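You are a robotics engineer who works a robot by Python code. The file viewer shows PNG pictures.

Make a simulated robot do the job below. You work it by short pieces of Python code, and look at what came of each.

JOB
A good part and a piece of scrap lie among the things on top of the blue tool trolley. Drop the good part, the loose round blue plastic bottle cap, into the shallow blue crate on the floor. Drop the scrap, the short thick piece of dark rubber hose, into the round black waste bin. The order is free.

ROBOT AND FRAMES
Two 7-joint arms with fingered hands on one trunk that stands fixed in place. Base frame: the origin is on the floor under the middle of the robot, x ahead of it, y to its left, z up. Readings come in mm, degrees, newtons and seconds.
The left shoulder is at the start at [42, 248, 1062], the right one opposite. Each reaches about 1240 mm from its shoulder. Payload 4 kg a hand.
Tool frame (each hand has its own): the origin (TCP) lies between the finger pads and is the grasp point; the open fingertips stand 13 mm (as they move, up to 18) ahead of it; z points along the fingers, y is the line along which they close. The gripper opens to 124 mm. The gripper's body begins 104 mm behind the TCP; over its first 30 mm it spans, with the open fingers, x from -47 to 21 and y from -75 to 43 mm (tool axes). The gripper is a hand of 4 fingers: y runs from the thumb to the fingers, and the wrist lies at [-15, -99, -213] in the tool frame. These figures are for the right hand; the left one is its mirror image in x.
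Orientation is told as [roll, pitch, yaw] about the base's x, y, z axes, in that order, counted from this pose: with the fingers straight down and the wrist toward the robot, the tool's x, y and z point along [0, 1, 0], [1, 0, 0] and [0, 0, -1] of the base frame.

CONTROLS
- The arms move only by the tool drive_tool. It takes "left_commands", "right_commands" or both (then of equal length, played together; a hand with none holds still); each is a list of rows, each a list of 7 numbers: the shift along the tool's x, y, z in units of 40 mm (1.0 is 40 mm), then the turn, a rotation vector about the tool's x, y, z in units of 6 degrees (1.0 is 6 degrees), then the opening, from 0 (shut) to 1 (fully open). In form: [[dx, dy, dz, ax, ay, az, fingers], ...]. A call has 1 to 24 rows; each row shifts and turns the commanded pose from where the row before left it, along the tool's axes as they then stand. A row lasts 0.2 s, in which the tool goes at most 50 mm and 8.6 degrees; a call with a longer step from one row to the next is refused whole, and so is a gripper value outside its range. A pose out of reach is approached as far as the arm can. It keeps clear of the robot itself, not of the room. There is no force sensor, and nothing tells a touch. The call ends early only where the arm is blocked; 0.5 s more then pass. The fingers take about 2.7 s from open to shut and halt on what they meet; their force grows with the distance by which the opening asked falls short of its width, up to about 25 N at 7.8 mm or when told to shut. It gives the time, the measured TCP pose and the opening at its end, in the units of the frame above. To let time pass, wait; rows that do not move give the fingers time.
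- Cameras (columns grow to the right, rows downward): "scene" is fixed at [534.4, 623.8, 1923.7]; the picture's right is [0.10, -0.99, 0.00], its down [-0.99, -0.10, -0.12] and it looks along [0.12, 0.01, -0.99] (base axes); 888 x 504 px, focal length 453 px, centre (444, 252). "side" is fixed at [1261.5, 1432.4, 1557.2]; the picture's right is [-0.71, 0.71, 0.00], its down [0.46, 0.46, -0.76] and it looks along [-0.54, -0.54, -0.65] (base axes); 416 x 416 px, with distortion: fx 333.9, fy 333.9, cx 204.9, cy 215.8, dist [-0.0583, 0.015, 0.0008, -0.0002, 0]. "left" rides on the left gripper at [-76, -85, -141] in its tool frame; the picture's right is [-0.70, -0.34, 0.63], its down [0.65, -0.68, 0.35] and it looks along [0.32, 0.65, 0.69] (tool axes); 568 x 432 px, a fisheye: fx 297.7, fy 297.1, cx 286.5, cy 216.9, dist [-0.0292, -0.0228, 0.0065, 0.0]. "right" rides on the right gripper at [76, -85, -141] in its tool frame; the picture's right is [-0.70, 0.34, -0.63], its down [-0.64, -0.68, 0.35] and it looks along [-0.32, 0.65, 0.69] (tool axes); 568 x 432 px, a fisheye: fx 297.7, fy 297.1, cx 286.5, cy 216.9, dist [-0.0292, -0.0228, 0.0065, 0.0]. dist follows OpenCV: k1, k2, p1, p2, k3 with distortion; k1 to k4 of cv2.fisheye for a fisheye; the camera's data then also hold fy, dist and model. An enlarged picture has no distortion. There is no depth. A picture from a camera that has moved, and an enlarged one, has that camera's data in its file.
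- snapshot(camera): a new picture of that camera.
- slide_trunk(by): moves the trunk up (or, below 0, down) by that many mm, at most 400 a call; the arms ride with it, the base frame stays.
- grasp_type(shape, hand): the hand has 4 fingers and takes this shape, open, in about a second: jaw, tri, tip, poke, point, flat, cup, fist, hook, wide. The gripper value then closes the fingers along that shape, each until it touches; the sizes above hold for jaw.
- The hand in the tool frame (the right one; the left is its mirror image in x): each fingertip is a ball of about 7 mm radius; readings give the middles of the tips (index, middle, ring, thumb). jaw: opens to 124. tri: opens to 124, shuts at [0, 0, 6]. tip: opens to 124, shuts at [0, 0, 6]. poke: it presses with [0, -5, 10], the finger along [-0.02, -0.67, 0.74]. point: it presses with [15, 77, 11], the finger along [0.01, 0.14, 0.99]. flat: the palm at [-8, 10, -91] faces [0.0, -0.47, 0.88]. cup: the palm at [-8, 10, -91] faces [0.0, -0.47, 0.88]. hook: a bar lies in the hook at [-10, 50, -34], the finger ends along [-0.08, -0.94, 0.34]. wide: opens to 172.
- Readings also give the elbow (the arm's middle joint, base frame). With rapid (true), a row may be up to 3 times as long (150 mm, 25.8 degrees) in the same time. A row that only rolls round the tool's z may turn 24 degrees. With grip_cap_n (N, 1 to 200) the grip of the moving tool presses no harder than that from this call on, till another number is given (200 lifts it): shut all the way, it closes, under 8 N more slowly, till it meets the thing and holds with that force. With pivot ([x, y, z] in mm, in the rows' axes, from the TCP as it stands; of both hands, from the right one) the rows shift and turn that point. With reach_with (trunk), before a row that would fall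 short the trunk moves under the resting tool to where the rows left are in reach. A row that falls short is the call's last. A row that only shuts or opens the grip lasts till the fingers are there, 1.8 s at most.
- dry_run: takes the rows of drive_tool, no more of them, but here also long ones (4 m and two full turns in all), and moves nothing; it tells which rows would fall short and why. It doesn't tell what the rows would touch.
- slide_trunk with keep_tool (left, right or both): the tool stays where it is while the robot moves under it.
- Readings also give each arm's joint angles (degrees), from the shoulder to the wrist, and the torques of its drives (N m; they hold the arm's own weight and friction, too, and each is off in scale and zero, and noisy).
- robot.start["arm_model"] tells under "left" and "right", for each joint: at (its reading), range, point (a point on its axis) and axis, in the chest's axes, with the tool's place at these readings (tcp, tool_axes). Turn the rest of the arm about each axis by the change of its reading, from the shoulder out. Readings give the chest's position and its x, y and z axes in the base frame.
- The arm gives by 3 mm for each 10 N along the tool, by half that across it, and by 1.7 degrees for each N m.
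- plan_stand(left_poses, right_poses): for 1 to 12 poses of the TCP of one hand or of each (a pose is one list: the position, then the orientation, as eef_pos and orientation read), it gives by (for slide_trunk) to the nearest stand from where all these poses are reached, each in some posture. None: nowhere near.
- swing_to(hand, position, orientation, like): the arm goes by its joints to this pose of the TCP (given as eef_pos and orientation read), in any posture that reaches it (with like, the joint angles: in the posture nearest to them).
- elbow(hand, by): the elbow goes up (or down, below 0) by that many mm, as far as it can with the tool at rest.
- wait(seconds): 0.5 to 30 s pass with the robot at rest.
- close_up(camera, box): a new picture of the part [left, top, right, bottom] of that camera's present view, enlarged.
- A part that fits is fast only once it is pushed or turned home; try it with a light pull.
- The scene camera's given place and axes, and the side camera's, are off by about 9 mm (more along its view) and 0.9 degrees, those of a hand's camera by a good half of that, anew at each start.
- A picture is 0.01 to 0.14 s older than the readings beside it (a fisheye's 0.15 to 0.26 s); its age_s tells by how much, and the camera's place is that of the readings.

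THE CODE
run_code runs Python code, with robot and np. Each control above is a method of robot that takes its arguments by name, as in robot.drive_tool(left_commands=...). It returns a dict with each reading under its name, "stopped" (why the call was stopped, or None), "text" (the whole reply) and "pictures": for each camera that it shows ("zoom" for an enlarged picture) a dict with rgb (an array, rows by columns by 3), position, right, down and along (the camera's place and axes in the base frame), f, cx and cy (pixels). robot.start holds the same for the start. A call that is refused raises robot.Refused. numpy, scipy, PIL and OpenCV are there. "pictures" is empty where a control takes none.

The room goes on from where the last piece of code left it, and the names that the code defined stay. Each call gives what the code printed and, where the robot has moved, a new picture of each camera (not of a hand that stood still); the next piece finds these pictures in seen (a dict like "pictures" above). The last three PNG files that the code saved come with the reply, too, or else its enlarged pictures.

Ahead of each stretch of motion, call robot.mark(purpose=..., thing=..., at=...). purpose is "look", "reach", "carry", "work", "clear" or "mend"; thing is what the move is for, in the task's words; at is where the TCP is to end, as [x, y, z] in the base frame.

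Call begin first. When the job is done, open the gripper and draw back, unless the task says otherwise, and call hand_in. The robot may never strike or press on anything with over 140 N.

Request:
begin()

```text
The code runs in /workdir/runs/start0.
time_s: 0.0
left_eef_pos: [430.9, 546.7, 1087.3]
left_orientation: [-0.1, 0.1, 0.0]
left_opening: 123.7
left_shape: jaw
left_fingertips: [[-7.5, 68.8, 3.9], [9.4, 69.0, 4.5], [25.8, 69.7, 0.3], [-0.2, -68.9, 1.2]]
left_joint angles: [6.0, 75.8, 50.1, 130.4, 87.5, -104.0, 29.9]
left_joint torques: [11.49, 37.53, 10.39, -3.92, -0.35, 0.54, -0.29]
left_elbow: [56.5, 758.8, 958.6]
right_eef_pos: [715.2, 33.4, 1146.2]
right_orientation: [-0.1, 0.1, 0.1]
right_opening: 123.8
right_shape: jaw
right_fingertips: [[7.8, 68.5, 4.2], [-9.3, 69.3, 4.6], [-25.9, 69.9, 0.4], [0.3, -69.0, 1.4]]
right_joint angles: [111.7, 23.4, -71.0, 100.7, -110.5, 102.1, -108.5]
right_joint torques: [46.6, 2.73, 15.22, 1.36, 0.01, -0.79, 0.06]
right_elbow: [520.1, -423.3, 1182.5]
trunk travel left (down, up): [-225.0, 253.0]
chest position: [6.5, 4.7, 1065.6]
chest axes: [[0.9876, -0.0001, -0.1571], [-0.0004, 1.0, -0.0033], [0.1571, 0.0034, 0.9876]]
at 0 s; pictures: scene, right, left, side
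```

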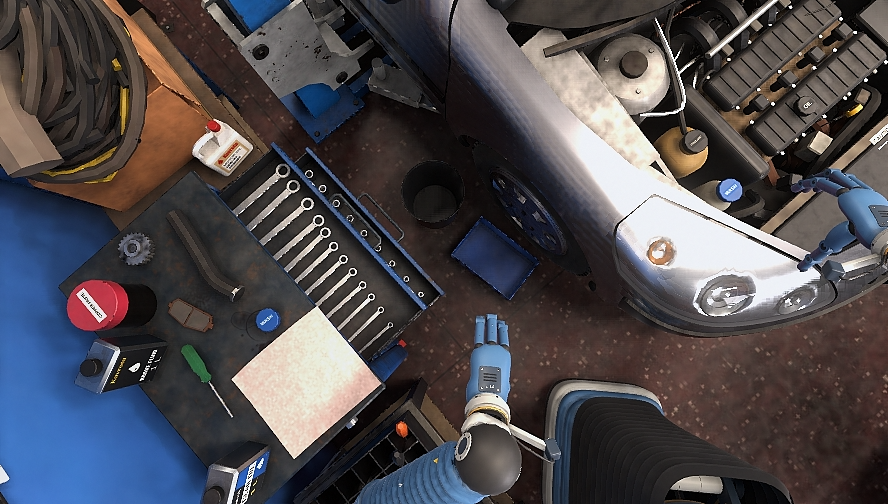

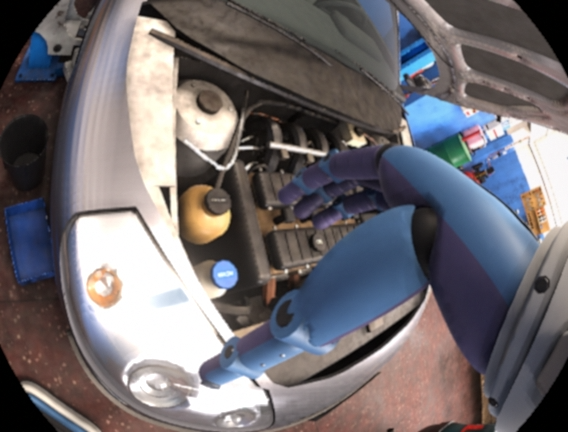

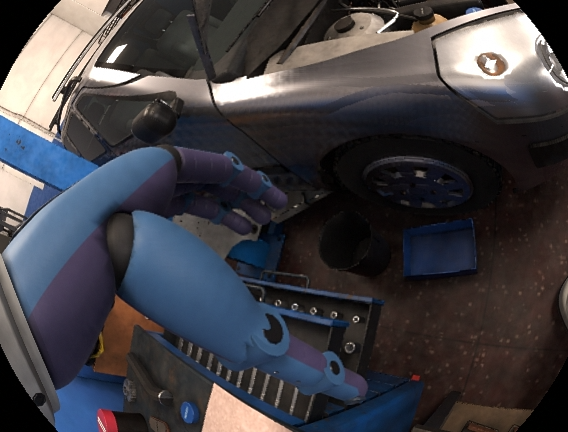

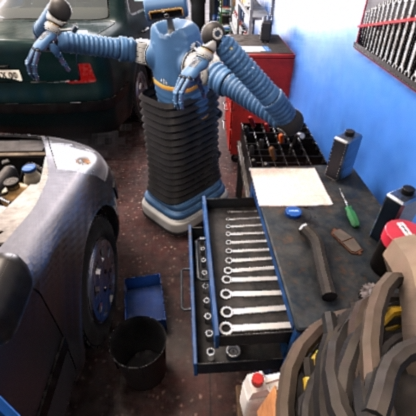

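```python
import numpy as np, cv2
from PIL import Image
S=robot.start
print({k:v for k,v in S.items() if k not in('pictures','text')})
for k,p in S['pictures'].items():
    print(k,{a:b for a,b in p.items() if a!='rgb'})
z1=robot.close_up(camera='scene',box=[140,190,320,370])
z2=robot.close_up(camera='side',box=[260,185,380,305])
z3=robot.close_up(camera='scene',box=[385,140,565,320])
for z in (z1,z2,z3):
    p=z['pictures']['zoom']; print(p['rgb'].shape,{a:b for a,b in p.items() if a!='rgb'})
```

```text
{'stopped': None, 'time_s': 0.0, 'left_eef_pos': [430.9, 546.7, 1087.3], 'left_orientation': [-0.1, 0.1, 0.0], 'left_opening': 123.7, 'left_shape': 'jaw', 'left_fingertips': [[-7.5, 68.8, 3.9], [9.4, 69.0, 4.5], [25.8, 69.7, 0.3], [-0.2, -68.9, 1.2]], 'left_joint angles': [6.0, 75.8, 50.1, 130.4, 87.5, -104.0, 29.9], 'left_joint torques': [11.49, 37.53, 10.39, -3.92, -0.35, 0.54, -0.29], 'left_elbow': [56.5, 758.8, 958.6], 'right_eef_pos': [715.2, 33.4, 1146.2], 'right_orientation': [-0.1, 0.1, 0.1], 'right_opening': 123.8, 'right_shape': 'jaw', 'right_fingertips': [[7.8, 68.5, 4.2], [-9.3, 69.3, 4.6], [-25.9, 69.9, 0.4], [0.3, -69.0, 1.4]], 'right_joint angles': [111.7, 23.4, -71.0, 100.7, -110.5, 102.1, -108.5], 'right_joint torques': [46.6, 2.73, 15.22, 1.36, 0.01, -0.79, 0.06], 'right_elbow': [520.1, -423.3, 1182.5], 'trunk travel left (down, up)': [-225.0, 253.0], 'chest position': [6.5, 4.7, 1065.6], 'chest axes': [[0.9876, -0.0001, -0.1571], [-0.0004, 1.0, -0.0033], [0.1571, 0.0034, 0.9876]], 'arm_model': {'left': {'at': [5.99, 75.84, 50.1, 130.39, 87.52, -104.03, 29.89], 'range': [[-66.0, 170.0], [-23.0, 147.0], [-147.0, 147.0], [2.0, 144.0], [-164.0, 164.0], [-115.0, 115.0], [-172.0, 172.0]], 'point': [[35.2, 159.2, 2.0], [35.1, 244.5, 2.3], [39.2, 395.9, -35.1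], [69.0, 755.9, -92.9], [145.5, 712.4, 38.2], [278.4, 553.2, 290.3], [318.1, 553.4, 252.2]], 'axis': [[0.0005, -1.0, -0.0033], [0.9941, 0.0002, 0.1085], [-0.026, -0.9704, 0.24], [0.8302, -0.1547, -0.5355], [-0.4072, 0.4877, -0.7722], [-0.3444, -0.8651, -0.3648], [-0.722, -0.0043, 0.6918]], 'slides': [False, False, False, False, False, False, False], 'tcp': [410.4, 539.4, 95.6], 'tool_axes': [[-0.0006, 1.0, 0.0057], [0.9871, -0.0004, 0.1603], [0.1603, 0.0057, -0.9871]]}, 'right': {'at': [111.74, 23.35, -70.96, 100.72, -110.51, 102.08, -108.52], 'range': [[-66.0, 170.0], [-23.0, 147.0], [-147.0, 147.0], [2.0, 144.0], [-164.0, 164.0], [-115.0, 115.0], [-172.0, 172.0]], 'point': [[35.4, -166.3, 0.9], [35.4, -251.6, 0.7], [168.2, -313.6, 54.1], [486.4, -426.4, 194.9], [528.2, -292.7, 267.7], [548.6, 9.3, 389.9], [588.3, 9.6, 351.8]], 'axis': [[0.0005, -1.0, -0.0033], [0.3743, 0.0033, -0.9273], [0.8516, -0.3971, 0.3423], [-0.4736, -0.3026, 0.8272], [0.0626, 0.9252, 0.3742], [-0.6569, 0.3205, -0.6825], [0.7216, 0.0049, -0.6923]], 'slides': [False, False, False, False, False, False, False], 'tcp': [680.4, 25.6, 195.3], 'tool_axes': [[-0.0015, 1.0, 0.0055], [0.9872, 0.0006, 0.1597], [0.1597, 0.0057, -0.9872]]}}}
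scene {'position': array([ 534.4,  623.8, 1923.7]), 'right': array([ 0.1021, -0.9948,  0.    ]), 'down': array([-0.9873, -0.1014, -0.122 ]), 'along': array([ 0.1214,  0.0125, -0.9925]), 'f': 453.4, 'cx': 444.0, 'cy': 252.0, 'age_s': 0.071}
right {'position': array([ 630.2,  110.1, 1287.8]), 'right': array([ 0.34  , -0.6956,  0.6329]), 'down': array([-0.6814, -0.6461, -0.3439]), 'along': array([ 0.6482, -0.3143, -0.6936]), 'f': 297.7, 'cx': 286.5, 'cy': 216.9, 'fy': 297.1, 'dist': array([-0.0292, -0.0228,  0.0065,  0.    ]), 'model': 'fisheye', 'age_s': 0.217}
left {'position': array([ 347.6,  470.2, 1230.5]), 'right': array([-0.3367, -0.6969, -0.6332]), 'down': array([-0.6815,  0.6445, -0.3469]), 'along': array([ 0.6498,  0.3147, -0.6919]), 'f': 297.7, 'cx': 286.5, 'cy': 216.9, 'fy': 297.1, 'dist': array([-0.0292, -0.0228,  0.0065,  0.    ]), 'model': 'fisheye', 'age_s': 0.195}
side {'position': array([1261.5, 1432.4, 1557.2]), 'right': array([-0.706 ,  0.7082,  0.    ]), 'down': array([ 0.4598,  0.4584, -0.7606]), 'along': array([-0.5386, -0.537 , -0.6492]), 'f': 333.9, 'cx': 204.9, 'cy': 215.8, 'fy': 333.9, 'dist': array([-0.0583,  0.015 ,  0.0008, -0.0002,  0.    ]), 'model': 'radial', 'age_s': 0.062}
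(504, 888, 3) {'position': array([ 534.4,  623.8, 1923.7]), 'right': array([ 0.1021, -0.9948,  0.    ]), 'down': array([-0.9873, -0.1014, -0.122 ]), 'along': array([ 0.1214,  0.0125, -0.9925]), 'f': 1269.7, 'cx': 1043.2, 'cy': 173.6, 'age_s': 0.071}
(416, 416, 3) {'position': array([1261.5, 1432.4, 1557.2]), 'right': array([-0.706 ,  0.7082,  0.    ]), 'down': array([ 0.4598,  0.4584, -0.7606]), 'along': array([-0.5386, -0.537 , -0.6492]), 'f': 1126.4, 'cx': -186.3, 'cy': 107.7, 'age_s': 0.062}
(504, 888, 3) {'position': array([ 534.4,  623.8, 1923.7]), 'right': array([ 0.1021, -0.9948,  0.    ]), 'down': array([-0.9873, -0.1014, -0.122 ]), 'along': array([ 0.1214,  0.0125, -0.9925]), 'f': 1269.7, 'cx': 357.2, 'cy': 313.6, 'age_s': 0.071}
at 0 s; pictures: 002_zoom.png, 003_zoom.png, 004_zoom.png
```

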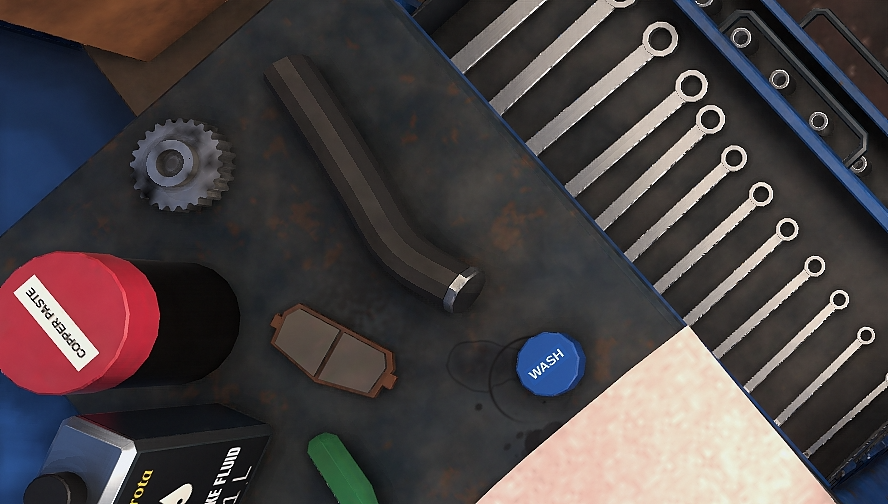

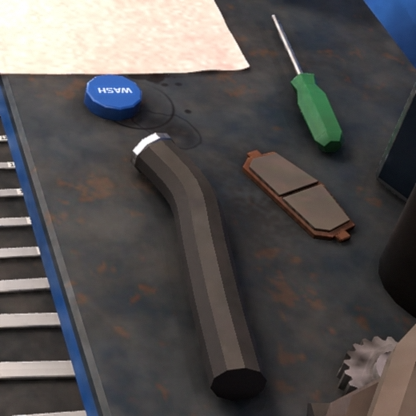

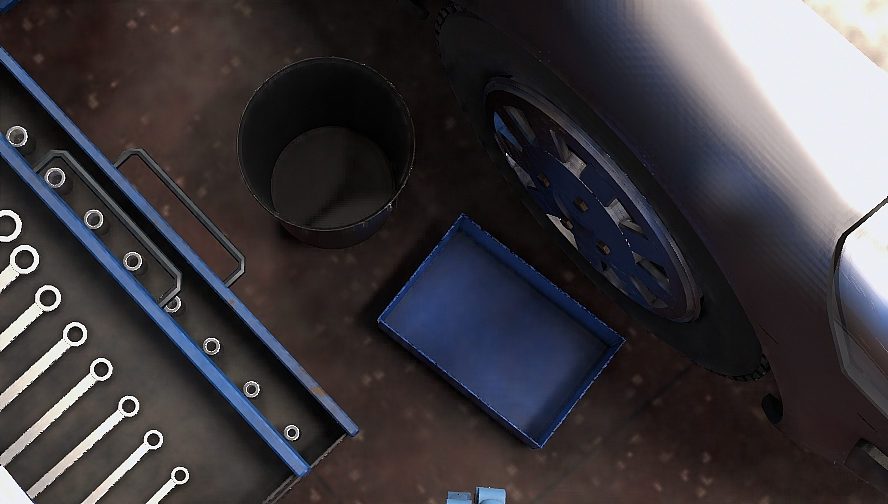

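```python
Z={'s_items':z1['pictures']['zoom'],'d_items':z2['pictures']['zoom'],'s_bins':z3['pictures']['zoom']}
def zoom(name,cam,box):
    Z[name]=robot.close_up(camera=cam,box=box)['pictures']['zoom']; return Z[name]
zoom('d_bins','side',[80,260,210,400])
zoom('l_bins','left',[305,185,495,305])
zoom('l_items','left',[110,330,260,432])
def ray(p,u,v):
    x=(u-p['cx'])/p['f']; y=(v-p['cy'])/p.get('fy',p['f'])
    m=p.get('model')
    if m=='fisheye':
        K=np.array([[p['f'],0,p['cx']],[0,p['fy'],p['cy']],[0,0,1]])
        td=np.hypot(x,y); t=td; k=p['dist']
        for i in range(20): t=td/(1+k[0]*t**2+k[1]*t**4+k[2]*t**6+k[3]*t**8)
        d=np.array([x/td*np.sin(t),y/td*np.sin(t),np.cos(t)])
    elif m=='radial':
        K=np.array([[p['f'],0,p['cx']],[0,p['fy'],p['cy']],[0,0,1]])
        q=cv2.undistortPoints(np.array([[[u,v]]],float),K,np.array(p['dist']))[0,0]; d=np.array([q[0],q[1],1])
    else: d=np.array([x,y,1])
    w=d[0]*np.array(p['right'])+d[1]*np.array(p['down'])+d[2]*np.array(p['along'])
    return np.array(p['position'],float),w/np.linalg.norm(w)
def tri(*obs):
    A=np.zeros((3,3));b=np.zeros(3);R=[]
    for p,u,v in obs:
        o,d=ray(p,u,v);M=np.eye(3)-np.outer(d,d);A+=M;b+=M@o;R.append((o,M))
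    X=np.linalg.solve(A,b)
    return X.round(1),[round(float(np.linalg.norm(M@(X-o))),1) for o,M in R]
def onz(p,u,v,z):
    o,d=ray(p,u,v);return (o+d*(z-o[2])/d[2]).round(1)
def proj(p,X):
    v=np.array(X,float)-np.array(p['position']); c=np.array([v@p['right'],v@p['down'],v@p['along']])
    m=p.get('model')
    if m=='fisheye':
        r=np.hypot(c[0],c[1]);t=np.arctan2(r,c[2]);k=p['dist'];td=t*(1+k[0]*t**2+k[1]*t**4+k[2]*t**6+k[3]*t**8)
        return np.array([p['cx']+p['f']*td*c[0]/r,p['cy']+p['fy']*td*c[1]/r])
    if m=='radial':
        K=np.array([[p['f'],0,p['cx']],[0,p['fy'],p['cy']],[0,0,1]])
        return cv2.projectPoints(c[None],np.zeros(3),np.zeros(3),K,np.array(p['dist']))[0][0,0]
    return np.array([p['cx']+p['f']*c[0]/c[2],p['cy']+p['f']*c[1]/c[2]])
print('cap',tri((Z['s_items'],548,364),(Z['d_items'],113,92)))
print('clamp',tri((Z['s_items'],462,290),(Z['d_items'],152,149)))
print('hose end',tri((Z['s_items'],285,67),(Z['d_items'],238,383)))
print('cloth corner',tri((Z['s_items'],689,325),(Z['d_items'],0,74)))
```

```text
cap (array([ 459.9, 1037.2,  853. ]), [6.4, 6.4])
clamp (array([ 514.1, 1113.7,  862.4]), [5.7, 5.7])
hose end (array([ 686.9, 1296.4,  857.9]), [5.5, 5.5])
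cloth corner (array([501.8, 930.1, 838.6]), [8.8, 8.8])
at 0 s; pictures: 005_zoom.png, 006_zoom.png, 007_zoom.png
```

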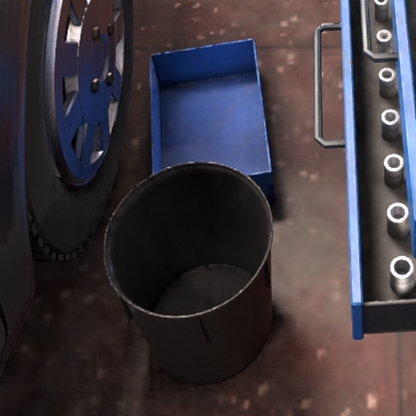

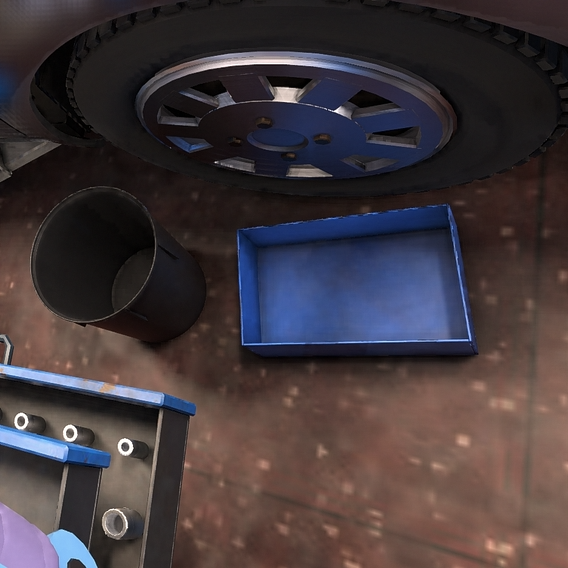

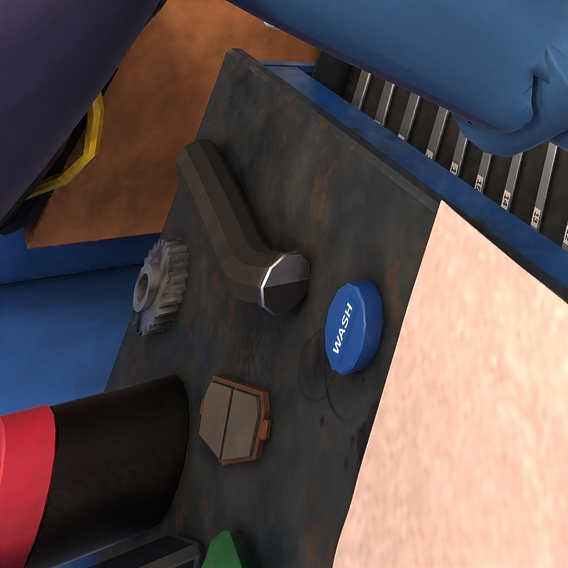

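```python
zoom('s_lhand','scene',[440,300,560,420])
zoom('d_hands','side',[15,0,235,130])
zoom('d_top','side',[235,140,416,330])
def Rm(o):
    from scipy.spatial.transform import Rotation as Rot
    R0=np.array([[0,1,0],[1,0,0],[0,0,-1]],float).T
    return Rot.from_euler('xyz',o,degrees=True).as_matrix()@R0
for h in('left','right'):
    R=Rm(S[h+'_orientation']);P=np.array(S[h+'_eef_pos'])
    for t in S[h+'_fingertips']:
        X=P+R@np.array(t); print(h,X.round(1),proj(Z['s_lhand'],X).round(1),proj(Z['d_hands'],X).round(1),proj(S['pictures']['scene'],X).round(1))
```

```text
left [ 499.7  539.2 1083.3] [394.1 132.4] [311.5 208.3] [488.1 331.5]
left [ 499.9  556.1 1082.7] [355.3 127.9] [317.2 211.1] [478.9 330.4]
left [ 500.6  572.5 1086.8] [318.5 122.8] [322.5 211.5] [470.1 329.2]
left [ 362.   546.5 1086.2] [348.3 457.8] [363.3 189.4] [477.2 409. ]
right [ 783.7   41.3 1141.9] [1650.8 -420.1] [ 50.1 152.5] [787.3 200. ]
right [ 784.5   24.2 1141.5] [1691.  -417.7] [ 46.3 150.9] [796.9 200.5]
right [ 785.1    7.6 1145.7] [1738.8 -417.6] [ 41.9 147.1] [808.2 200.6]
right [ 646.2   33.6 1144.9] [1671.9  -92.9] [108.9 136. ] [792.3 277.9]
at 0 s; pictures: 008_zoom.png, 009_zoom.png, 010_zoom.png
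```

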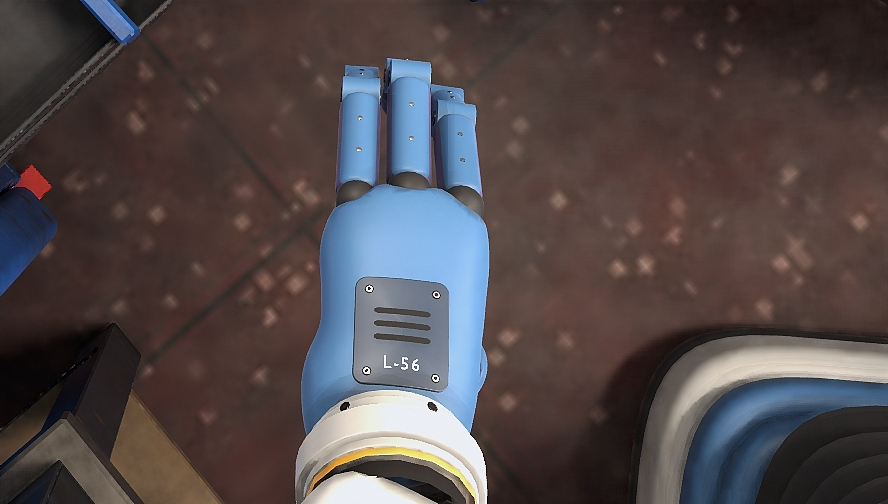

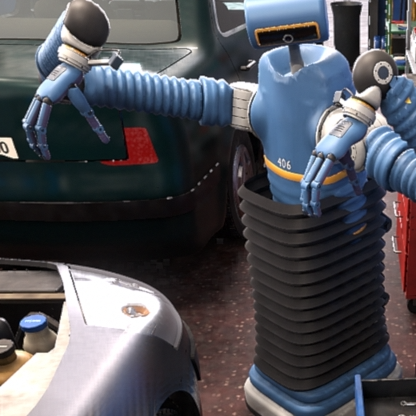

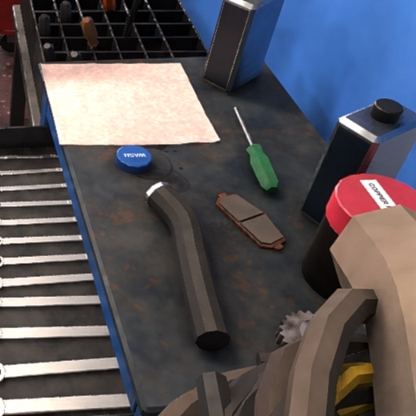

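```python
zoom('s_rhand','scene',[760,165,888,285])
zoom('s_cloth','scene',[215,295,400,470])
zoom('r_bins','right',[0,100,110,300])
```

```text
at 0 s; pictures: 011_zoom.png, 012_zoom.png, 013_zoom.png
```

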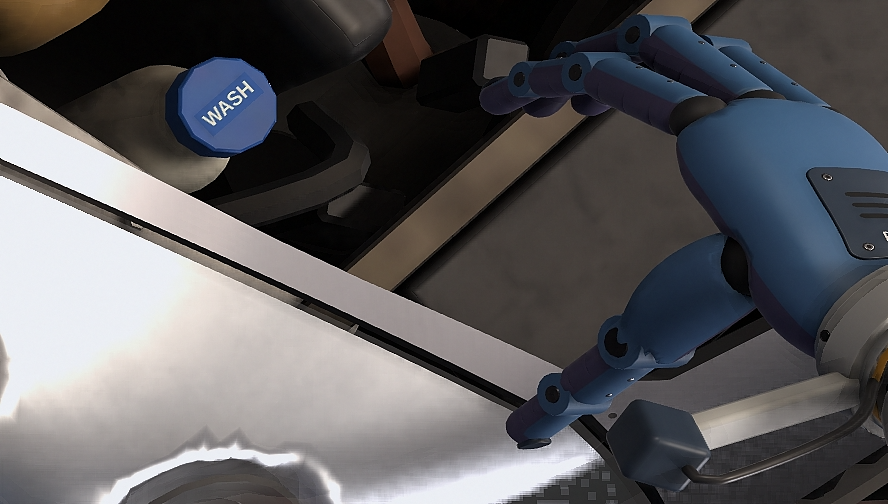

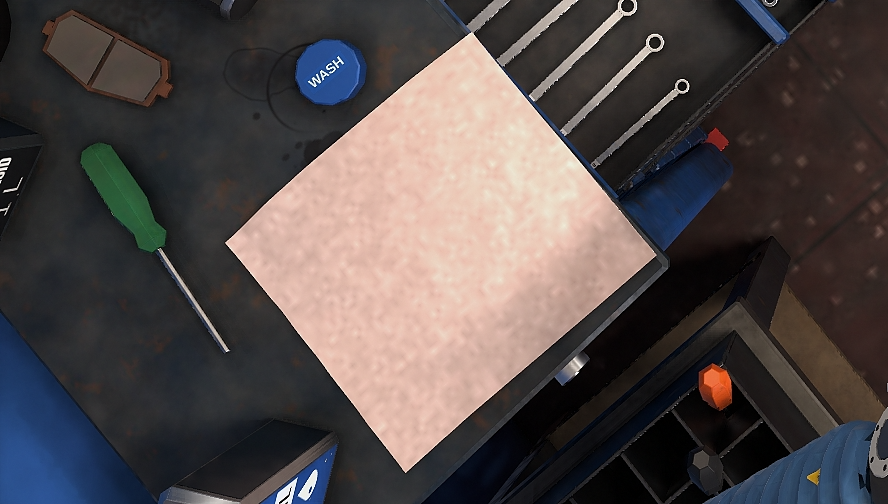

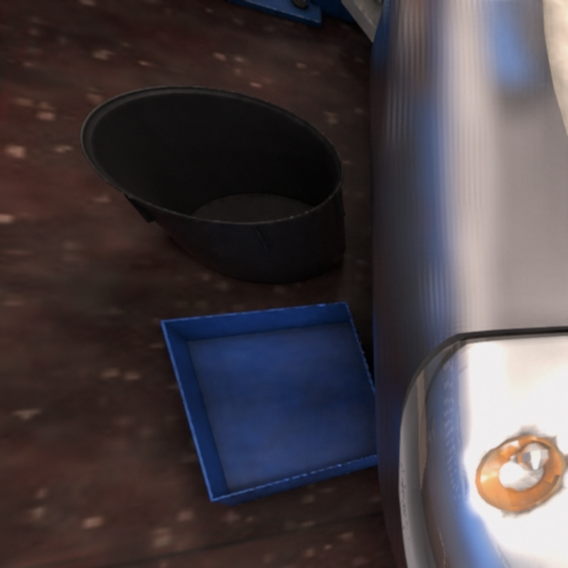

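```python
zoom('d_rhand','side',[18,25,88,95])
zoom('d_lhand','side',[155,50,225,120])
zoom('l_draw','left',[170,260,400,432])
for h in('left','right'):
    R=Rm(S[h+'_orientation']);P=np.array(S[h+'_eef_pos'])
    for t in S[h+'_fingertips']:
        X=P+R@np.array(t); print(h,X.round(1),proj(Z['s_rhand'],X).round(1),proj(Z['d_rhand'],X).round(1),proj(Z['d_lhand'],X).round(1),proj(S['pictures'][h],X).round(1))
```

```text
left [ 499.7  539.2 1083.3] [-791.5  699.4] [926.8 479.1] [143.  329.5] [278.4 206.1]
left [ 499.9  556.1 1082.7] [-830.3  694.9] [944.1 487.5] [161.  338.3] [263.7 220.6]
left [ 500.6  572.5 1086.8] [-867.1  689.8] [960.3 488.7] [177.9 339.5] [245.8 231.6]
left [ 362.   546.5 1086.2] [-837.3 1024.8] [1084.5  421.4] [306.8 269.6] [350.2 387.5]
right [ 783.7   41.3 1141.9] [465.2 146.9] [131.3 309.4] [-683.   153.2] [296.8 203.6]
right [ 784.5   24.2 1141.5] [505.4 149.3] [119.6 304.5] [-695.2  148.2] [312.  217.8]
right [ 785.1    7.6 1145.7] [553.2 149.4] [106.3 292.9] [-709.   136.2] [330. 229.]
right [ 646.2   33.6 1144.9] [486.3 474.1] [310.1 259. ] [-497.3  101. ] [225.5 384.9]
at 0 s; pictures: 014_zoom.png, 015_zoom.png, 016_zoom.png
```

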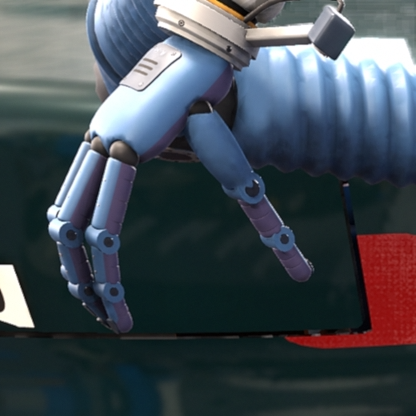

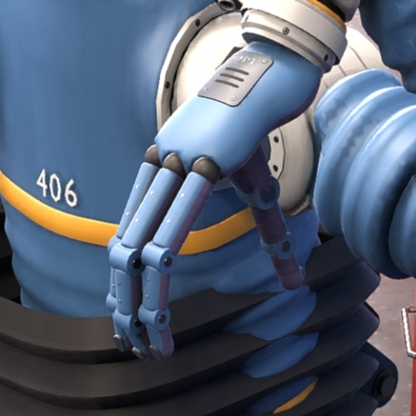

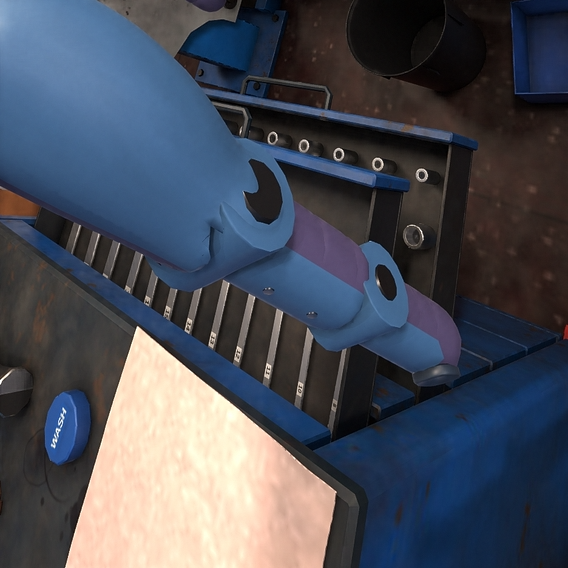

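```python
from scipy.spatial.transform import Rotation as Rot
from scipy.optimize import least_squares
for k,p in S['pictures'].items(): Z[k[0] if k!='side' else 'd']=p
def camof(n): return n.split('_')[0]
def tipw(r,h,i): return np.array(r[h+'_eef_pos'])+Rm(r[h+'_orientation'])@np.array(r[h+'_fingertips'][i])
known=[(tipw(S,'right',0),[('s_rhand',498,97),('d_rhand',121,320),('r',292,194)]),
(tipw(S,'right',3),[('s_rhand',525,428),('d_rhand',300,269),('r',213,372)]),
(tipw(S,'left',2),[('d_lhand',164,346),('l',243,227)]),
(tipw(S,'left',3),[('d_lhand',291,277),('l',352,387)]),
(tipw(S,'left',0),[('l',276,202)])]
pts={'cap':[('s_items',548,364),('d_items',113,92),('l_items',343,328)],
'K1':[('s_cloth',472,32),('d_top',59,143),('l_items',441,201),('l_draw',137,326)],
'K2':[('s_cloth',226,242),('d_top',220,141),('d_items',249,67)],
'K3':[('s_cloth',405,472),('d_top',180,63)],
'K4':[('s_cloth',657,255),('d_top',40,64),('l_draw',336,491)],
'sd':[('s_cloth',228,351),('d_top',235,107)],
'A':[('s_bins',463,213),('l_bins',238,230),('r_bins',346,303)],
'B':[('s_bins',625,340),('l_bins',449,205),('d_bins',150,55)],
'C':[('s_bins',540,447),('l_bins',472,341),('d_bins',252,40),('r_bins',212,499)],
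'D':[('s_bins',377,321),('l_bins',242,345),('d_bins',271,172),('r_bins',162,321)],
'wash':[('s_rhand',228,103),('r',226,273),('d_hands',33,320)],
'pad':[('s_items',333,352),('d_items',300,189),('l_items',228,419)],
}
cams=['s','d','l','r']
def corr(p,c):
    q=dict(p);Rr=Rot.from_rotvec(np.radians(c[3:])).as_matrix()
    q['position']=np.array(p['position'])+c[:3]
    for k in('right','down','along'): q[k]=Rr@np.array(p[k])
    return q
names=list(pts)
X0=np.array([tri(*[(Z[n],u,v) for n,u,v in pts[k]])[0] for k in names])
def res(x,show=False):
    C={c:x[6*i:6*i+6] for i,c in enumerate(cams)};X=x[24:].reshape(-1,3);r=[]
    for c in cams:
        s=(6,0.55) if c in 'sd' else (3.5,0.35)
        r+=list(C[c][:3]/s[0])+list(C[c][3:]/s[1])
    for P,obs,s,nm in [(P,o,1.5,'tip') for P,o in known]+[(X[i],pts[k],0.5,k) for i,k in enumerate(names)]:
        for n,u,v in obs:
            p=corr(Z[n],C[camof(n)]);e=(proj(p,P)-[u,v])/p['f']*np.linalg.norm(P-p['position'])
            sg=np.hypot(s,np.linalg.norm(P-p['position'])*0.0012)
            r+=list(e/sg)
            if show: print(nm,n,e.round(1))
    return np.array(r)
sol=least_squares(res,np.r_[np.zeros(24),X0.ravel()],loss='soft_l1')
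res(sol.x,True)
CC={c:sol.x[6*i:6*i+6] for i,c in enumerate(cams)}
for c in cams: print(c,CC[c].round(2))
PT=dict(zip(names,sol.x[24:].reshape(-1,3)))
for k in names: print(k,PT[k].round(1))
def ZC(n): return corr(Z[n],CC[camof(n)])
```

```text
tip s_rhand [0.9 1.4]
tip d_rhand [-0.7 -0.5]
tip r [-1.9 -0.3]
tip s_rhand [ 0.6 -0.2]
tip d_rhand [-0.9  0.3]
tip r [0.7 0. ]
tip d_lhand [-0.2  1.1]
tip l [0.1 0.3]
tip d_lhand [1. 1.]
tip l [-1.   1.1]
tip l [ 0.4 -0.6]
cap s_items [-0.6 -0.1]
cap d_items [ 1.1 -1.4]
cap l_items [ 0.4 -0.3]
K1 s_cloth [0.3 0.7]
K1 d_top [0.5 0.2]
K1 l_items [ 0.  -0.5]
K1 l_draw [-0.1  0.2]
K2 s_cloth [ 0.3 -0.1]
K2 d_top [-0.2 -0.8]
K2 d_items [0.6 0.6]
K3 s_cloth [ 0.2 -0.1]
K3 d_top [ 0.3 -0.1]
K4 s_cloth [ 0.2 -0.6]
K4 d_top [ 0. -0.]
K4 l_draw [0.  0.1]
sd s_cloth [-0.2  0.1]
sd d_top [-0.2  0.1]
A s_bins [0.1 2.1]
A l_bins [0.4 0.3]
A r_bins [ 0.3 -0.9]
B s_bins [-0.2  0.6]
B l_bins [-0.  -0.3]
B d_bins [0.3 0.3]
C s_bins [ 0.7 -0.5]
C l_bins [-2.2 -0.4]
C d_bins [2. 0.]
C r_bins [0.1 1.9]
D s_bins [ 1.  -3.5]
D l_bins [1.3 1.1]
D d_bins [-0.5 -0.1]
D r_bins [-0.1 -0.7]
wash s_rhand [-1.9 -0.2]
wash r [0.2 0.3]
wash d_hands [-0.8 -0.9]
pad s_items [-0.9  0. ]
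pad d_items [-2.3  0.5]
pad l_items [-0.1  0.3]
s [-7.03 -1.54  6.29  1.11  0.27 -0.89]
d [ 0.24  6.11 -0.41 -0.21  0.24 -0.23]
l [ 1.45  2.88 -6.54  0.01 -0.09  0.19]
r [-2.89 -6.26  1.23 -0.72  0.27 -0.13]
cap [ 458.4 1052.7  867.2]
K1 [499.6 942.8 852.5]
K2 [ 315.2 1122.   853.9]
K3 [151.6 954.6 852.6]
K4 [336.7 772.4 852.4]
sd [ 234.7 1101.9  868.6]
A [900.9 535.6 104.9]
B [736.8 289.3 101.6]
C [574.4 399.4 100.6]
D [738.3 646.9 101.2]
wash [899.2 -86.2 737.7]
pad [ 451.7 1240.4  858.2]
at 0 s; pictures: none, as the robot has not moved
```

```python
def T(*o): return tri(*[(ZC(n),u,v) for n,u,v in o])
print('hose far end',T(('s_items',285,67),('d_items',238,383)))
print('clamp end',T(('s_items',470,293),('l_items',289,283)))
for u,v in [(264,74),(305,56),(318,162),(358,140),(372,252),(410,221),(442,299),(467,266),(342,158),(390,238)]:
    print((u,v),onz(ZC('s_items'),u,v,870))
print('side',[onz(ZC('d_items'),u,v,870) for u,v in [(211,383),(266,383),(187,290),(240,290),(174,215),(219,205)]])
print('cap rim',[onz(ZC('s_items'),u,v,867) for u,v in [(516,364),(580,364),(548,332),(548,397)]])
print('cap rim l',[onz(ZC('l_items'),u,v,867) for u,v in [(325,335),(364,320),(352,283),(336,373)]])
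# bin rim fit
rim={'s_bins':[(237,145),(325,57),(415,140),(327,231),(262,82),(388,82),(262,205),(392,200)],
'd_bins':[(104,248),(192,163),(273,228),(175,317),(135,187),(245,178),(245,288),(122,297)],
'l_bins':[(31,264),(100,186),(156,245),(82,322),(50,215),(140,205),(135,299),(43,301)],
'r_bins':[(81,140),(180,87),(342,180),(245,223),(130,197),(280,108)]}
def f(x):
    return [np.linalg.norm(onz(ZC(n),u,v,x[2])[:2]-x[:2]+1e-9)-x[3] for n in rim for u,v in rim[n]]
s=least_squares(f,[950,680,300,110],diff_step=1e-2);print('bin',s.x,np.round(s.fun,1))
print('lower drawer front corners',T(('s_bins',358,431),('l_bins',195,405)),T(('s',441,295),('l',381,300)))
print('upper drawer front corner',T(('s_bins',308,470),('l_bins',110,455)))
print('trolley corners',onz(ZC('s'),193,171,852),onz(ZC('s'),385,386,852),onz(ZC('s'),58,286,852))
print('copper',T(('s',92,305),('d_top',378,193)))
print('brake can cap',T(('s',90,367),('d_top',387,105)))
print('gear',T(('s_items',170,162),('l_items',143,290)))
print('other can',onz(ZC('s'),215,493,1030))
print('drawer far',T(('s',306,149),('d',194,370)),T(('s',273,144),('d',216,343)))
```

```text
hose far end (array([ 689.2, 1308.9,  873.7]), [0.7, 0.7])
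clamp end (array([ 511.2, 1125.4,  868.7]), [0.2, 0.2])
(264, 74) [ 681.9 1329.1  870. ]
(305, 56) [ 700.4 1296.   870. ]
(318, 162) [ 610.3 1270.5  870. ]
(358, 140) [ 631.9 1239.   870. ]
(372, 252) [ 538.3 1212.7  870. ]
(410, 221) [ 567.1 1184.2  870. ]
(442, 299) [ 504.4 1147.6  870. ]
(467, 266) [ 533.6 1130.4  870. ]
(342, 158) [ 615.4 1250.4  870. ]
(390, 238) [ 551.4 1199.1  870. ]
side [array([ 700.7, 1293.6,  870. ]), array([ 672.4, 1322.3,  870. ]), array([ 634.2, 1234.7,  870. ]), array([ 604.7, 1264.6,  870. ]), array([ 568.3, 1183.5,  870. ]), array([ 530.6, 1204.6,  870. ])]
cap rim [array([ 456.1, 1079.2,  867. ]), array([ 460.8, 1025.5,  867. ]), array([ 484.8, 1055.9,  867. ]), array([ 431.5, 1048.7,  867. ])]
cap rim l [array([ 461.4, 1077.7,  867. ]), array([ 454.9, 1026.6,  867. ]), array([ 481.9, 1039.1,  867. ]), array([ 435.2, 1065. ,  867. ])]
bin [947.96339416 734.27221015 271.04907186 118.49673097] [ 0.2  1.   1.3  0.4  2.5  0.4  0.2 -0.8  0.  -0.2  1.5 -0.9  1.3 -2.9
 -0.2 -0.  -0.1  3.  -0.6 -1.  -1.2 -2.7  0.4 -1.8  2.  -0.6 -0.6 -0.7
  2.4 -2.2]
lower drawer front corners (array([563.3, 651.4, 543.7]), [0.6, 0.6]) (array([562.2, 656.1, 562.7]), [6.3, 6.3])
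upper drawer front corner (array([518.3, 692.5, 699.9]), [1.1, 1.1])
trolley corners [ 803.4 1291.4  852. ] [331.3 763.9 852. ] [ 493.6 1576.2  852. ]
copper (array([ 466.3, 1367.4,  996.5]), [1.7, 1.7])
brake can cap (array([ 348.9, 1318.5, 1038. ]), [0.1, 0.1])
gear (array([ 597.7, 1395.4,  874.3]), [1.6, 1.6])
other can [ 138.1 1042.4 1030. ]
drawer far (array([ 967. , 1107.8,  600.4]), [3.3, 3.3]) (array([ 923.7, 1147. ,  747.9]), [1.2, 1.2])
at 0 s; pictures: none, as the robot has not moved
```

```python
zoom('s_car','scene',[440,130,760,350])
zoom('d_car','side',[0,130,230,400])
zoom('l_car','left',[300,0,568,280])
```

```text
at 0 s; pictures: 017_zoom.png, 018_zoom.png, 019_zoom.png
```

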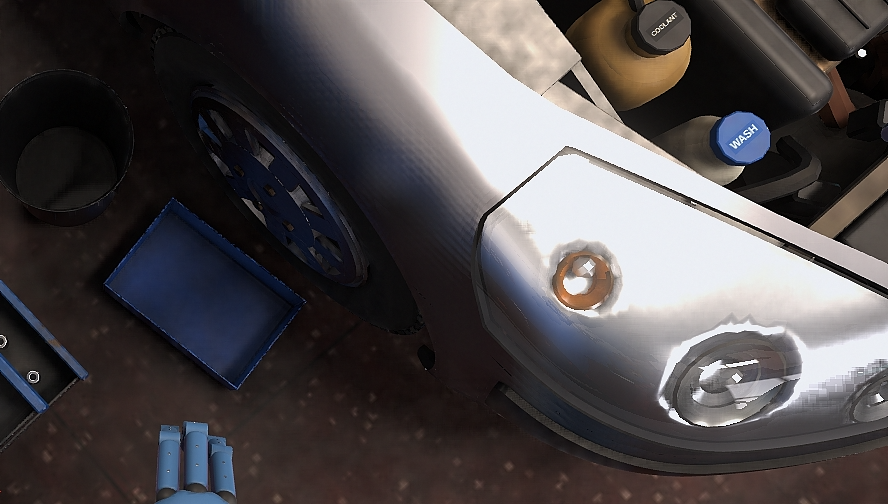

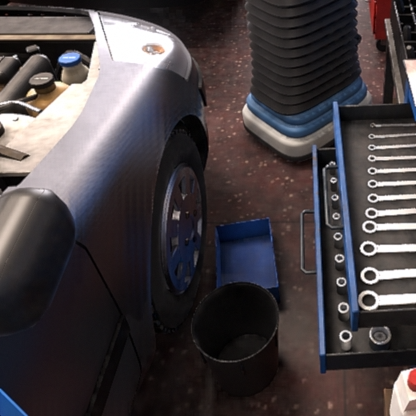

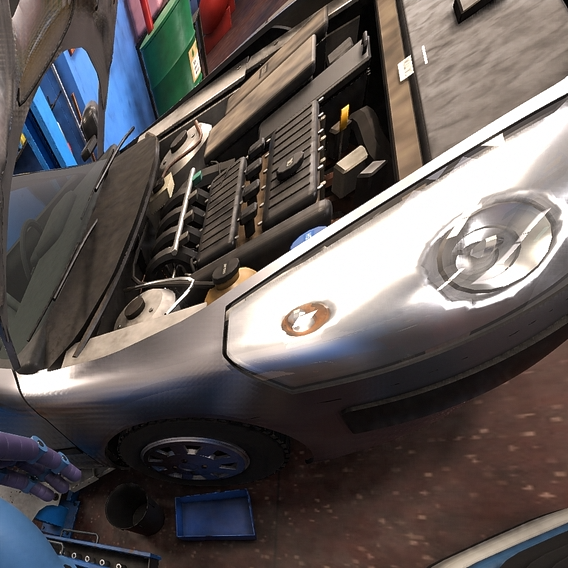

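```python
print('indicator',T(('s_car',583,279),('l_car',306,319),('d_car',153,49)))
print('lamp corner',T(('s_car',481,222),('l_car',225,355)))
print('lamp top corner',T(('s_car',567,148),('l_car',226,307)))
print('bumper strip end',T(('s_car',500,385),('l_car',343,411)))
print('hub',T(('s_bins',582,205),('l_bins',277,141)))
print('rim top',T(('s_bins',622,183),('l_bins',290,52)))
print('handle', T(('s_bins',243,262),('d_bins',318,27)),T(('s_bins',140,150),('d_bins',318,143)))
print('orange screwdriver',T(('s_cloth',714,380),('d_top',88,22)))
print('box corner',onz(ZC('s_cloth'),742,300,750),onz(ZC('s_cloth'),742,300,850))
AM=S['arm_model']['left']
def chest(r): return np.array(r['chest position']),np.array(r['chest axes']).T
def fk(q,ch):
    c,Rc=ch;R=np.eye(3);t=np.zeros(3);P=[]
    for i in range(7):
        p=np.array(AM['point'][i]);a=np.array(AM['axis'][i]);a=a/np.linalg.norm(a)
        P.append(R@p+t)
        Ri=Rot.from_rotvec(a*np.radians(q[i]-AM['at'][i])).as_matrix()
        t=t+R@(p-Ri@p);R=R@Ri
    tcp=R@np.array(AM['tcp'])+t;Rt=R@np.array(AM['tool_axes']).T
    return c+Rc@tcp,Rc@Rt,[c+Rc@p for p in P]
p,R,P=fk(S['left_joint angles'],chest(S));print(p,R.round(3),np.round(P))
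def Rg(yaw,tilt=0,lean=0):
    # yaw about base z; tilt about tool y (fingers toward tool -x when positive); lean about tool x (fingers toward +y when positive)
    return Rm([0,0,yaw])@Rot.from_euler('y',-tilt,degrees=True).as_matrix()@Rot.from_euler('x',-lean,degrees=True).as_matrix()
def eul(R):
    R0=np.array([[0,1,0],[1,0,0],[0,0,-1]],float).T
    return Rot.from_matrix(R@R0.T).as_euler('xyz',degrees=True)
def pose(P,R): return [float(v) for v in list(P)+list(eul(R))]
print(Rg(128.6,40).round(2))
for yaw in(60,90,110):
    print('cap',yaw,robot.plan_stand(left_poses=[pose([458,1053,866],Rg(yaw))])['text'])
for tilt in(0,10,20,30,40):
  for lean in (0,15):
    print('hose',tilt,lean,robot.plan_stand(left_poses=[pose([600,1237,878],Rg(128.6,tilt,lean))])['text'])
```

```text
indicator (array([710.9, 101.2, 761.4]), [2.0, 2.3, 1.7])
lamp corner (array([764.2, 224.4, 780.6]), [0.2, 0.2])
lamp top corner (array([850.4, 143.7, 803. ]), [1.4, 1.4])
bumper strip end (array([596.5, 118.7, 568.4]), [0.8, 0.8])
hub (array([887.8, 396.6, 286.3]), [6.8, 6.8])
rim top (array([887.5, 346.6, 434.7]), [18.2, 18.2])
handle (array([730.7, 789.8, 587.3]), [0.5, 0.5]) (array([845.9, 915.6, 577.9]), [0.6, 0.6])
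orange screwdriver (array([223.9, 745.7, 877.9]), [39.6, 39.6])
box corner [286.5 708.4 750. ] [306.9 701.1 850. ]
[ 426.70581405  544.35489954 1093.66869571] [[-0.     1.     0.004]
 [ 1.     0.     0.002]
 [ 0.002  0.004 -1.   ]] [[  42.  164. 1062.]
 [  41.  249. 1062.]
 [  40.  400. 1023.]
 [  60.  760.  960.]
 [ 156.  717. 1078.]
 [ 327.  559. 1307.]
 [ 360.  559. 1263.]]
[[-0.6  -0.62  0.5 ]
 [-0.48  0.78  0.4 ]
 [-0.64  0.   -0.77]]
cap 60 by: 0.0
cap 90 by: 0.0
cap 110 by: 0.0
hose 0 0 by: None
hose 0 15 by: None
hose 10 0 by: None
hose 10 15 by: None
hose 20 0 by: None
hose 20 15 by: None
hose 30 0 by: None
hose 30 15 by: None
hose 40 0 by: -100.0
hose 40 15 by: -100.0
at 0 s; pictures: scene, side
```

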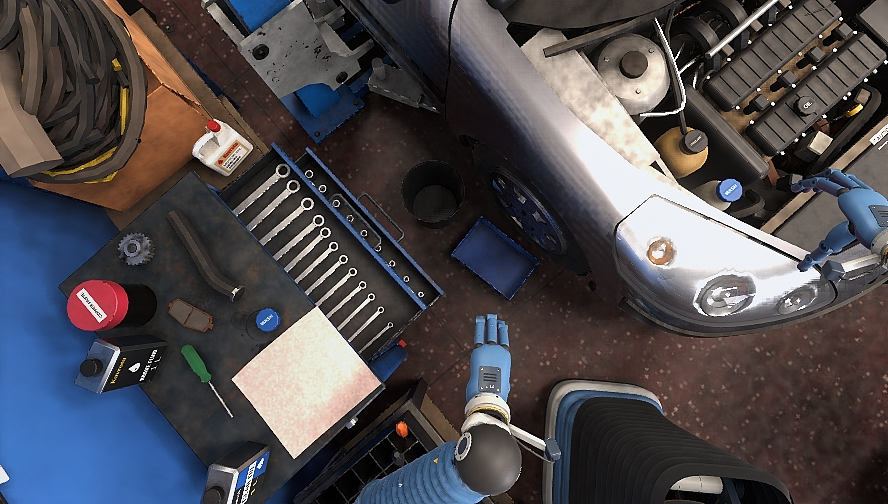

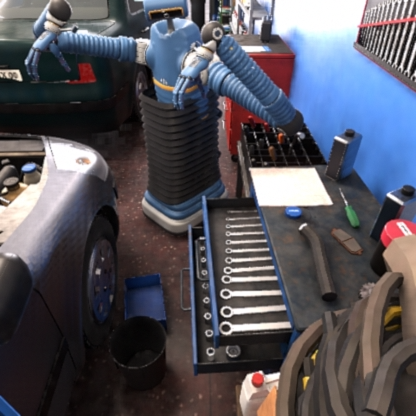

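```python
from scipy.spatial.transform import Slerp, RotationSpline
from scipy.interpolate import CubicSpline, PchipInterpolator
cur=dict(S)
def state(r=None):
    r=r or cur
    return np.array(r['left_eef_pos'],float),Rm(r['left_orientation'])
def torows(P0,R0,seq):
    rows=[]
    for P,R,g in seq:
        d=R0.T@(np.array(P)-P0)/40; a=Rot.from_matrix(R0.T@R).as_rotvec(degrees=True)/6
        rows.append([float(v) for v in list(d)+list(a)+[g]]);P0,R0=np.array(P,float),R
    return rows
def path(P0,R0,g0,wps,vmax=44,amax=7.6,ease=(2,3)):
    # smooth curve through waypoints [(P,R,g)], sampled in 0.2 s rows with gentle start and stop
    Ps=np.array([P0]+[w[0] for w in wps],float);Rs=Rot.from_matrix([R0]+[w[1] for w in wps]);gs=[g0]+[w[2] for w in wps]
    t=[0]
    for i in range(1,len(Ps)):
        t.append(t[-1]+max(np.linalg.norm(Ps[i]-Ps[i-1])/vmax,np.degrees((Rs[i-1].inv()*Rs[i]).magnitude())/amax,1e-3))
    t=np.array(t);fp=PchipInterpolator(t,Ps);fr=Slerp(t,Rs)
    u=np.linspace(0,t[-1],2001);Pu=fp(u);Ru=fr(u)
    c=np.maximum(np.linalg.norm(np.diff(Pu,axis=0),axis=1)/vmax,np.degrees((Ru[:-1].inv()*Ru[1:]).magnitude())/amax)
    s=np.r_[0,np.cumsum(c+1e-9)];n=1
    while True:
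        w=np.array([min(1,(i+1)/(ease[0]+1),(n-i)/(ease[1]+1)) for i in range(n)])
        if w.sum()>=s[-1]:break
        n+=1
    uu=np.clip(np.interp(np.cumsum(w)/w.sum()*s[-1],s,u),0,t[-1])
    return [(fp(x),fr(x).as_matrix(),float(np.interp(x,t,gs))) for x in uu]
P0,R0=state()
seq=path(P0,R0,1,[([445,850,1060],Rg(50),0.8),([458,1045,960],Rg(85),0.65)])
rows=torows(P0,R0,seq);print(len(rows))
d=robot.dry_run(left_commands=rows);print({k:v for k,v in d.items() if k!='pictures'})
```

```text
15
{'stopped': None, 'text': 'every row is in reach\nleft fingertips at the last pose, as now bent (base frame): [[472.0, 1112.0, 959.0], [455.0, 1114.0, 959.0], [438.0, 1116.0, 964.0], [452.0, 975.0, 963.0]]', 'every row is in reach': '', 'left fingertips at the last pose, as now bent (base frame)': [[472.0, 1112.0, 959.0], [455.0, 1114.0, 959.0], [438.0, 1116.0, 964.0], [452.0, 975.0, 963.0]]}
at 0 s; pictures: scene, side
```

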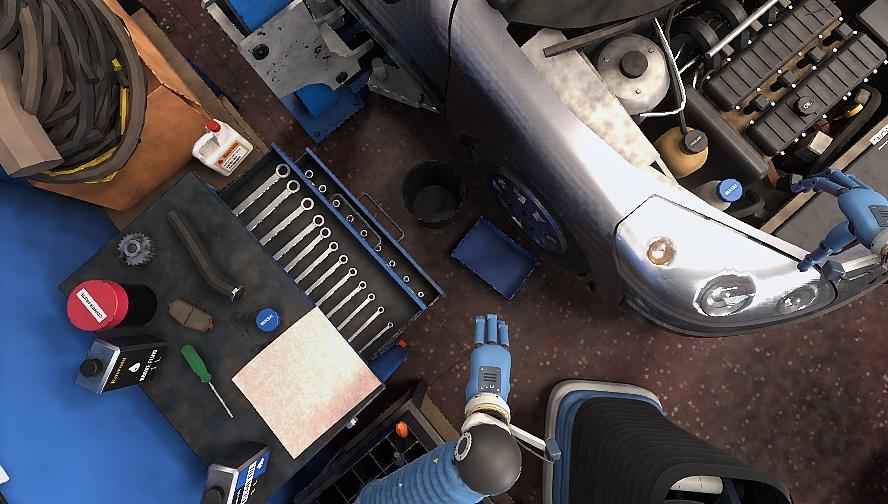

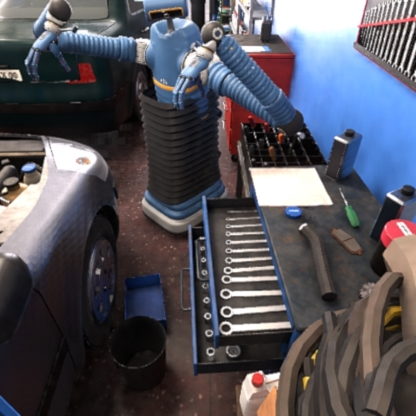

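```python
RNG=np.array(AM['range'])
def ik(P,R,q0,ch,w=0.05):
    def f(q):
        p,r,_=fk(q,ch)
        return np.r_[(p-P),Rot.from_matrix(r@R.T).as_rotvec(degrees=True)*4,w*(q-q0)]
    s=least_squares(f,np.clip(q0,RNG[:,0]+.1,RNG[:,1]-.1),bounds=(RNG[:,0],RNG[:,1]))
    return s.x,np.linalg.norm(s.fun[:6])
def sim(seq,q,ch,every=2):
    q=np.array(q,float)
    for i,(P,R,g) in enumerate(seq):
        q,e=ik(P,R,q,ch);J=fk(q,ch)[2]
        if i%every==0 or i==len(seq)-1: print(i,P.round(),'q',q.round(),'e',round(e,1),'elb',J[3].round(),'wr',J[5].round())
    return q
np.set_printoptions(suppress=True,linewidth=200)
ch=chest(S)
seq=path(P0,R0,1,[([445,850,1060],Rg(50),0.8),([458,1045,960],Rg(85),0.65),([458,1053,872],Rg(85),0.65)])
q=sim(seq,S['left_joint angles'],ch)
seq2=path(seq[-1][0],seq[-1][1],0,[([465,1030,950],Rg(82),0),([600,680,930],Rg(45),0),([720,490,680],Rg(25),0),([738,468,110],Rg(25),0)])
q2=sim(seq2,q,ch)
print(robot.dry_run(left_commands=torows(P0,R0,(seq+seq2)[2::3]+[seq2[-1]]))['text'])
```

```text
0 [ 431.  561. 1087.] q [   5.   75.   50.  129.   85. -105.   29.] e 0.0 elb [ 58. 758. 951.] wr [ 332.  573. 1301.]
2 [ 434.  633. 1085.] q [   4.   72.   53.  124.   77. -109.   29.] e 0.0 elb [ 52. 754. 931.] wr [ 335.  625. 1298.]
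4 [ 438.  719. 1078.] q [   1.   71.   56.  118.   66. -111.   30.] e 0.0 elb [ 44. 751. 920.] wr [ 344.  687. 1291.]
6 [ 443.  805. 1067.] q [  -1.   71.   56.  110.   56. -110.   32.] e 0.0 elb [ 38. 751. 921.] wr [ 359.  750. 1280.]
8 [ 447.  890. 1051.] q [  -2.   73.   55.  101.   47. -107.   36.] e 0.0 elb [ 37. 754. 932.] wr [ 380.  816. 1265.]
10 [ 453.  972. 1023.] q [  -3.   74.   52.   91.   42. -103.   40.] e 0.0 elb [ 39. 758. 947.] wr [ 402.  886. 1236.]
12 [ 458. 1039.  974.] q [ -4.  76.  46.  82.  38. -98.  50.] e 0.0 elb [ 44. 761. 962.] wr [ 428.  943. 1187.]
14 [ 458. 1052.  904.] q [ -5.  73.  43.  81.  35. -94.  54.] e 0.0 elb [ 36. 755. 935.] wr [ 434.  955. 1118.]
16 [ 458. 1053.  872.] q [ -6.  72.  42.  81.  35. -92.  55.] e 0.0 elb [ 32. 751. 920.] wr [ 434.  956. 1085.]
0 [ 459. 1051.  886.] q [ -6.  72.  43.  81.  35. -93.  55.] e 0.0 elb [ 33. 752. 925.] wr [ 434.  954. 1100.]
2 [ 466. 1027.  950.] q [ -5.  75.  45.  84.  37. -97.  52.] e 0.0 elb [ 41. 758. 950.] wr [ 436.  931. 1163.]
4 [494. 945. 948.] q [ -5.  73.  44.  94.  41. -98.  50.] e 0.0 elb [ 36. 754. 932.] wr [ 447.  856. 1161.]
6 [524. 862. 944.] q [ -5.  74.  40. 102.  45. -99.  53.] e 0.0 elb [ 40. 755. 935.] wr [ 466.  781. 1158.]
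8 [556. 780. 940.] q [ -4.  77.  34. 108.  50. -97.  58.] e 0.0 elb [ 50. 760. 960.] wr [ 488.  707. 1153.]
10 [590. 700. 933.] q [ -4.  85.  27. 113.  56. -89.  64.] e 0.0 elb [  66.  768. 1023.] wr [ 512.  637. 1146.]
12 [630. 627. 906.] q [-13.  97.  24. 115.  62. -76.  73.] e 0.0 elb [ 102.  763. 1125.] wr [ 545.  574. 1119.]
14 [665. 570. 850.] q [-25. 107.  25. 115.  61. -65.  82.] e 0.0 elb [ 164.  741. 1183.] wr [ 576.  523. 1063.]
16 [696. 524. 781.] q [-38. 115.  28. 113.  56. -56.  90.] e 0.0 elb [ 233.  714. 1200.] wr [604. 485. 995.]
18 [717. 494. 702.] q [-49. 120.  30. 110.  49. -49.  96.] e 0.0 elb [ 293.  689. 1183.] wr [622. 463. 915.]
20 [724. 485. 615.] q [-60. 124.  32. 105.  41. -45. 103.] e 0.0 elb [ 335.  672. 1143.] wr [628. 456. 828.]
22 [729. 479. 527.] q [-66. 132.  26. 100.  32. -39. 119.] e 0.0 elb [ 400.  623. 1125.] wr [633. 450. 741.]
24 [733. 474. 440.] q [-66. 147.   9.  96.  19. -29. 150.] e 38.8 elb [ 475.  528. 1142.] wr [627. 460. 690.]
26 [735. 471. 352.] q [-66. 147.   6.  96.  13. -26. 156.] e 121.2 elb [ 474.  529. 1141.] wr [614. 475. 684.]
28 [737. 469. 264.] q [-66. 147.   5.  97.  10. -25. 159.] e 204.8 elb [ 473.  530. 1141.] wr [602. 484. 680.]
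30 [738. 468. 176.] q [-66. 147.   4.  98.   8. -24. 161.] e 289.0 elb [ 473.  531. 1141.] wr [592. 491. 676.]
32 [738. 468. 121.] q [-66. 147.   3.  98.   7. -23. 162.] e 341.8 elb [ 473.  531. 1141.] wr [586. 494. 675.]
33 [738. 468. 110.] q [-66. 147.   3.  98.   7. -23. 162.] e 352.4 elb [ 473.  531. 1141.] wr [585. 494. 674.]
every row is in reach
left fingertips at the last pose, as now bent (base frame): [[805.0, 490.0, 108.0], [798.0, 506.0, 108.0], [792.0, 522.0, 113.0], [677.0, 439.0, 112.0]]
at 0 s; pictures: scene, side
```

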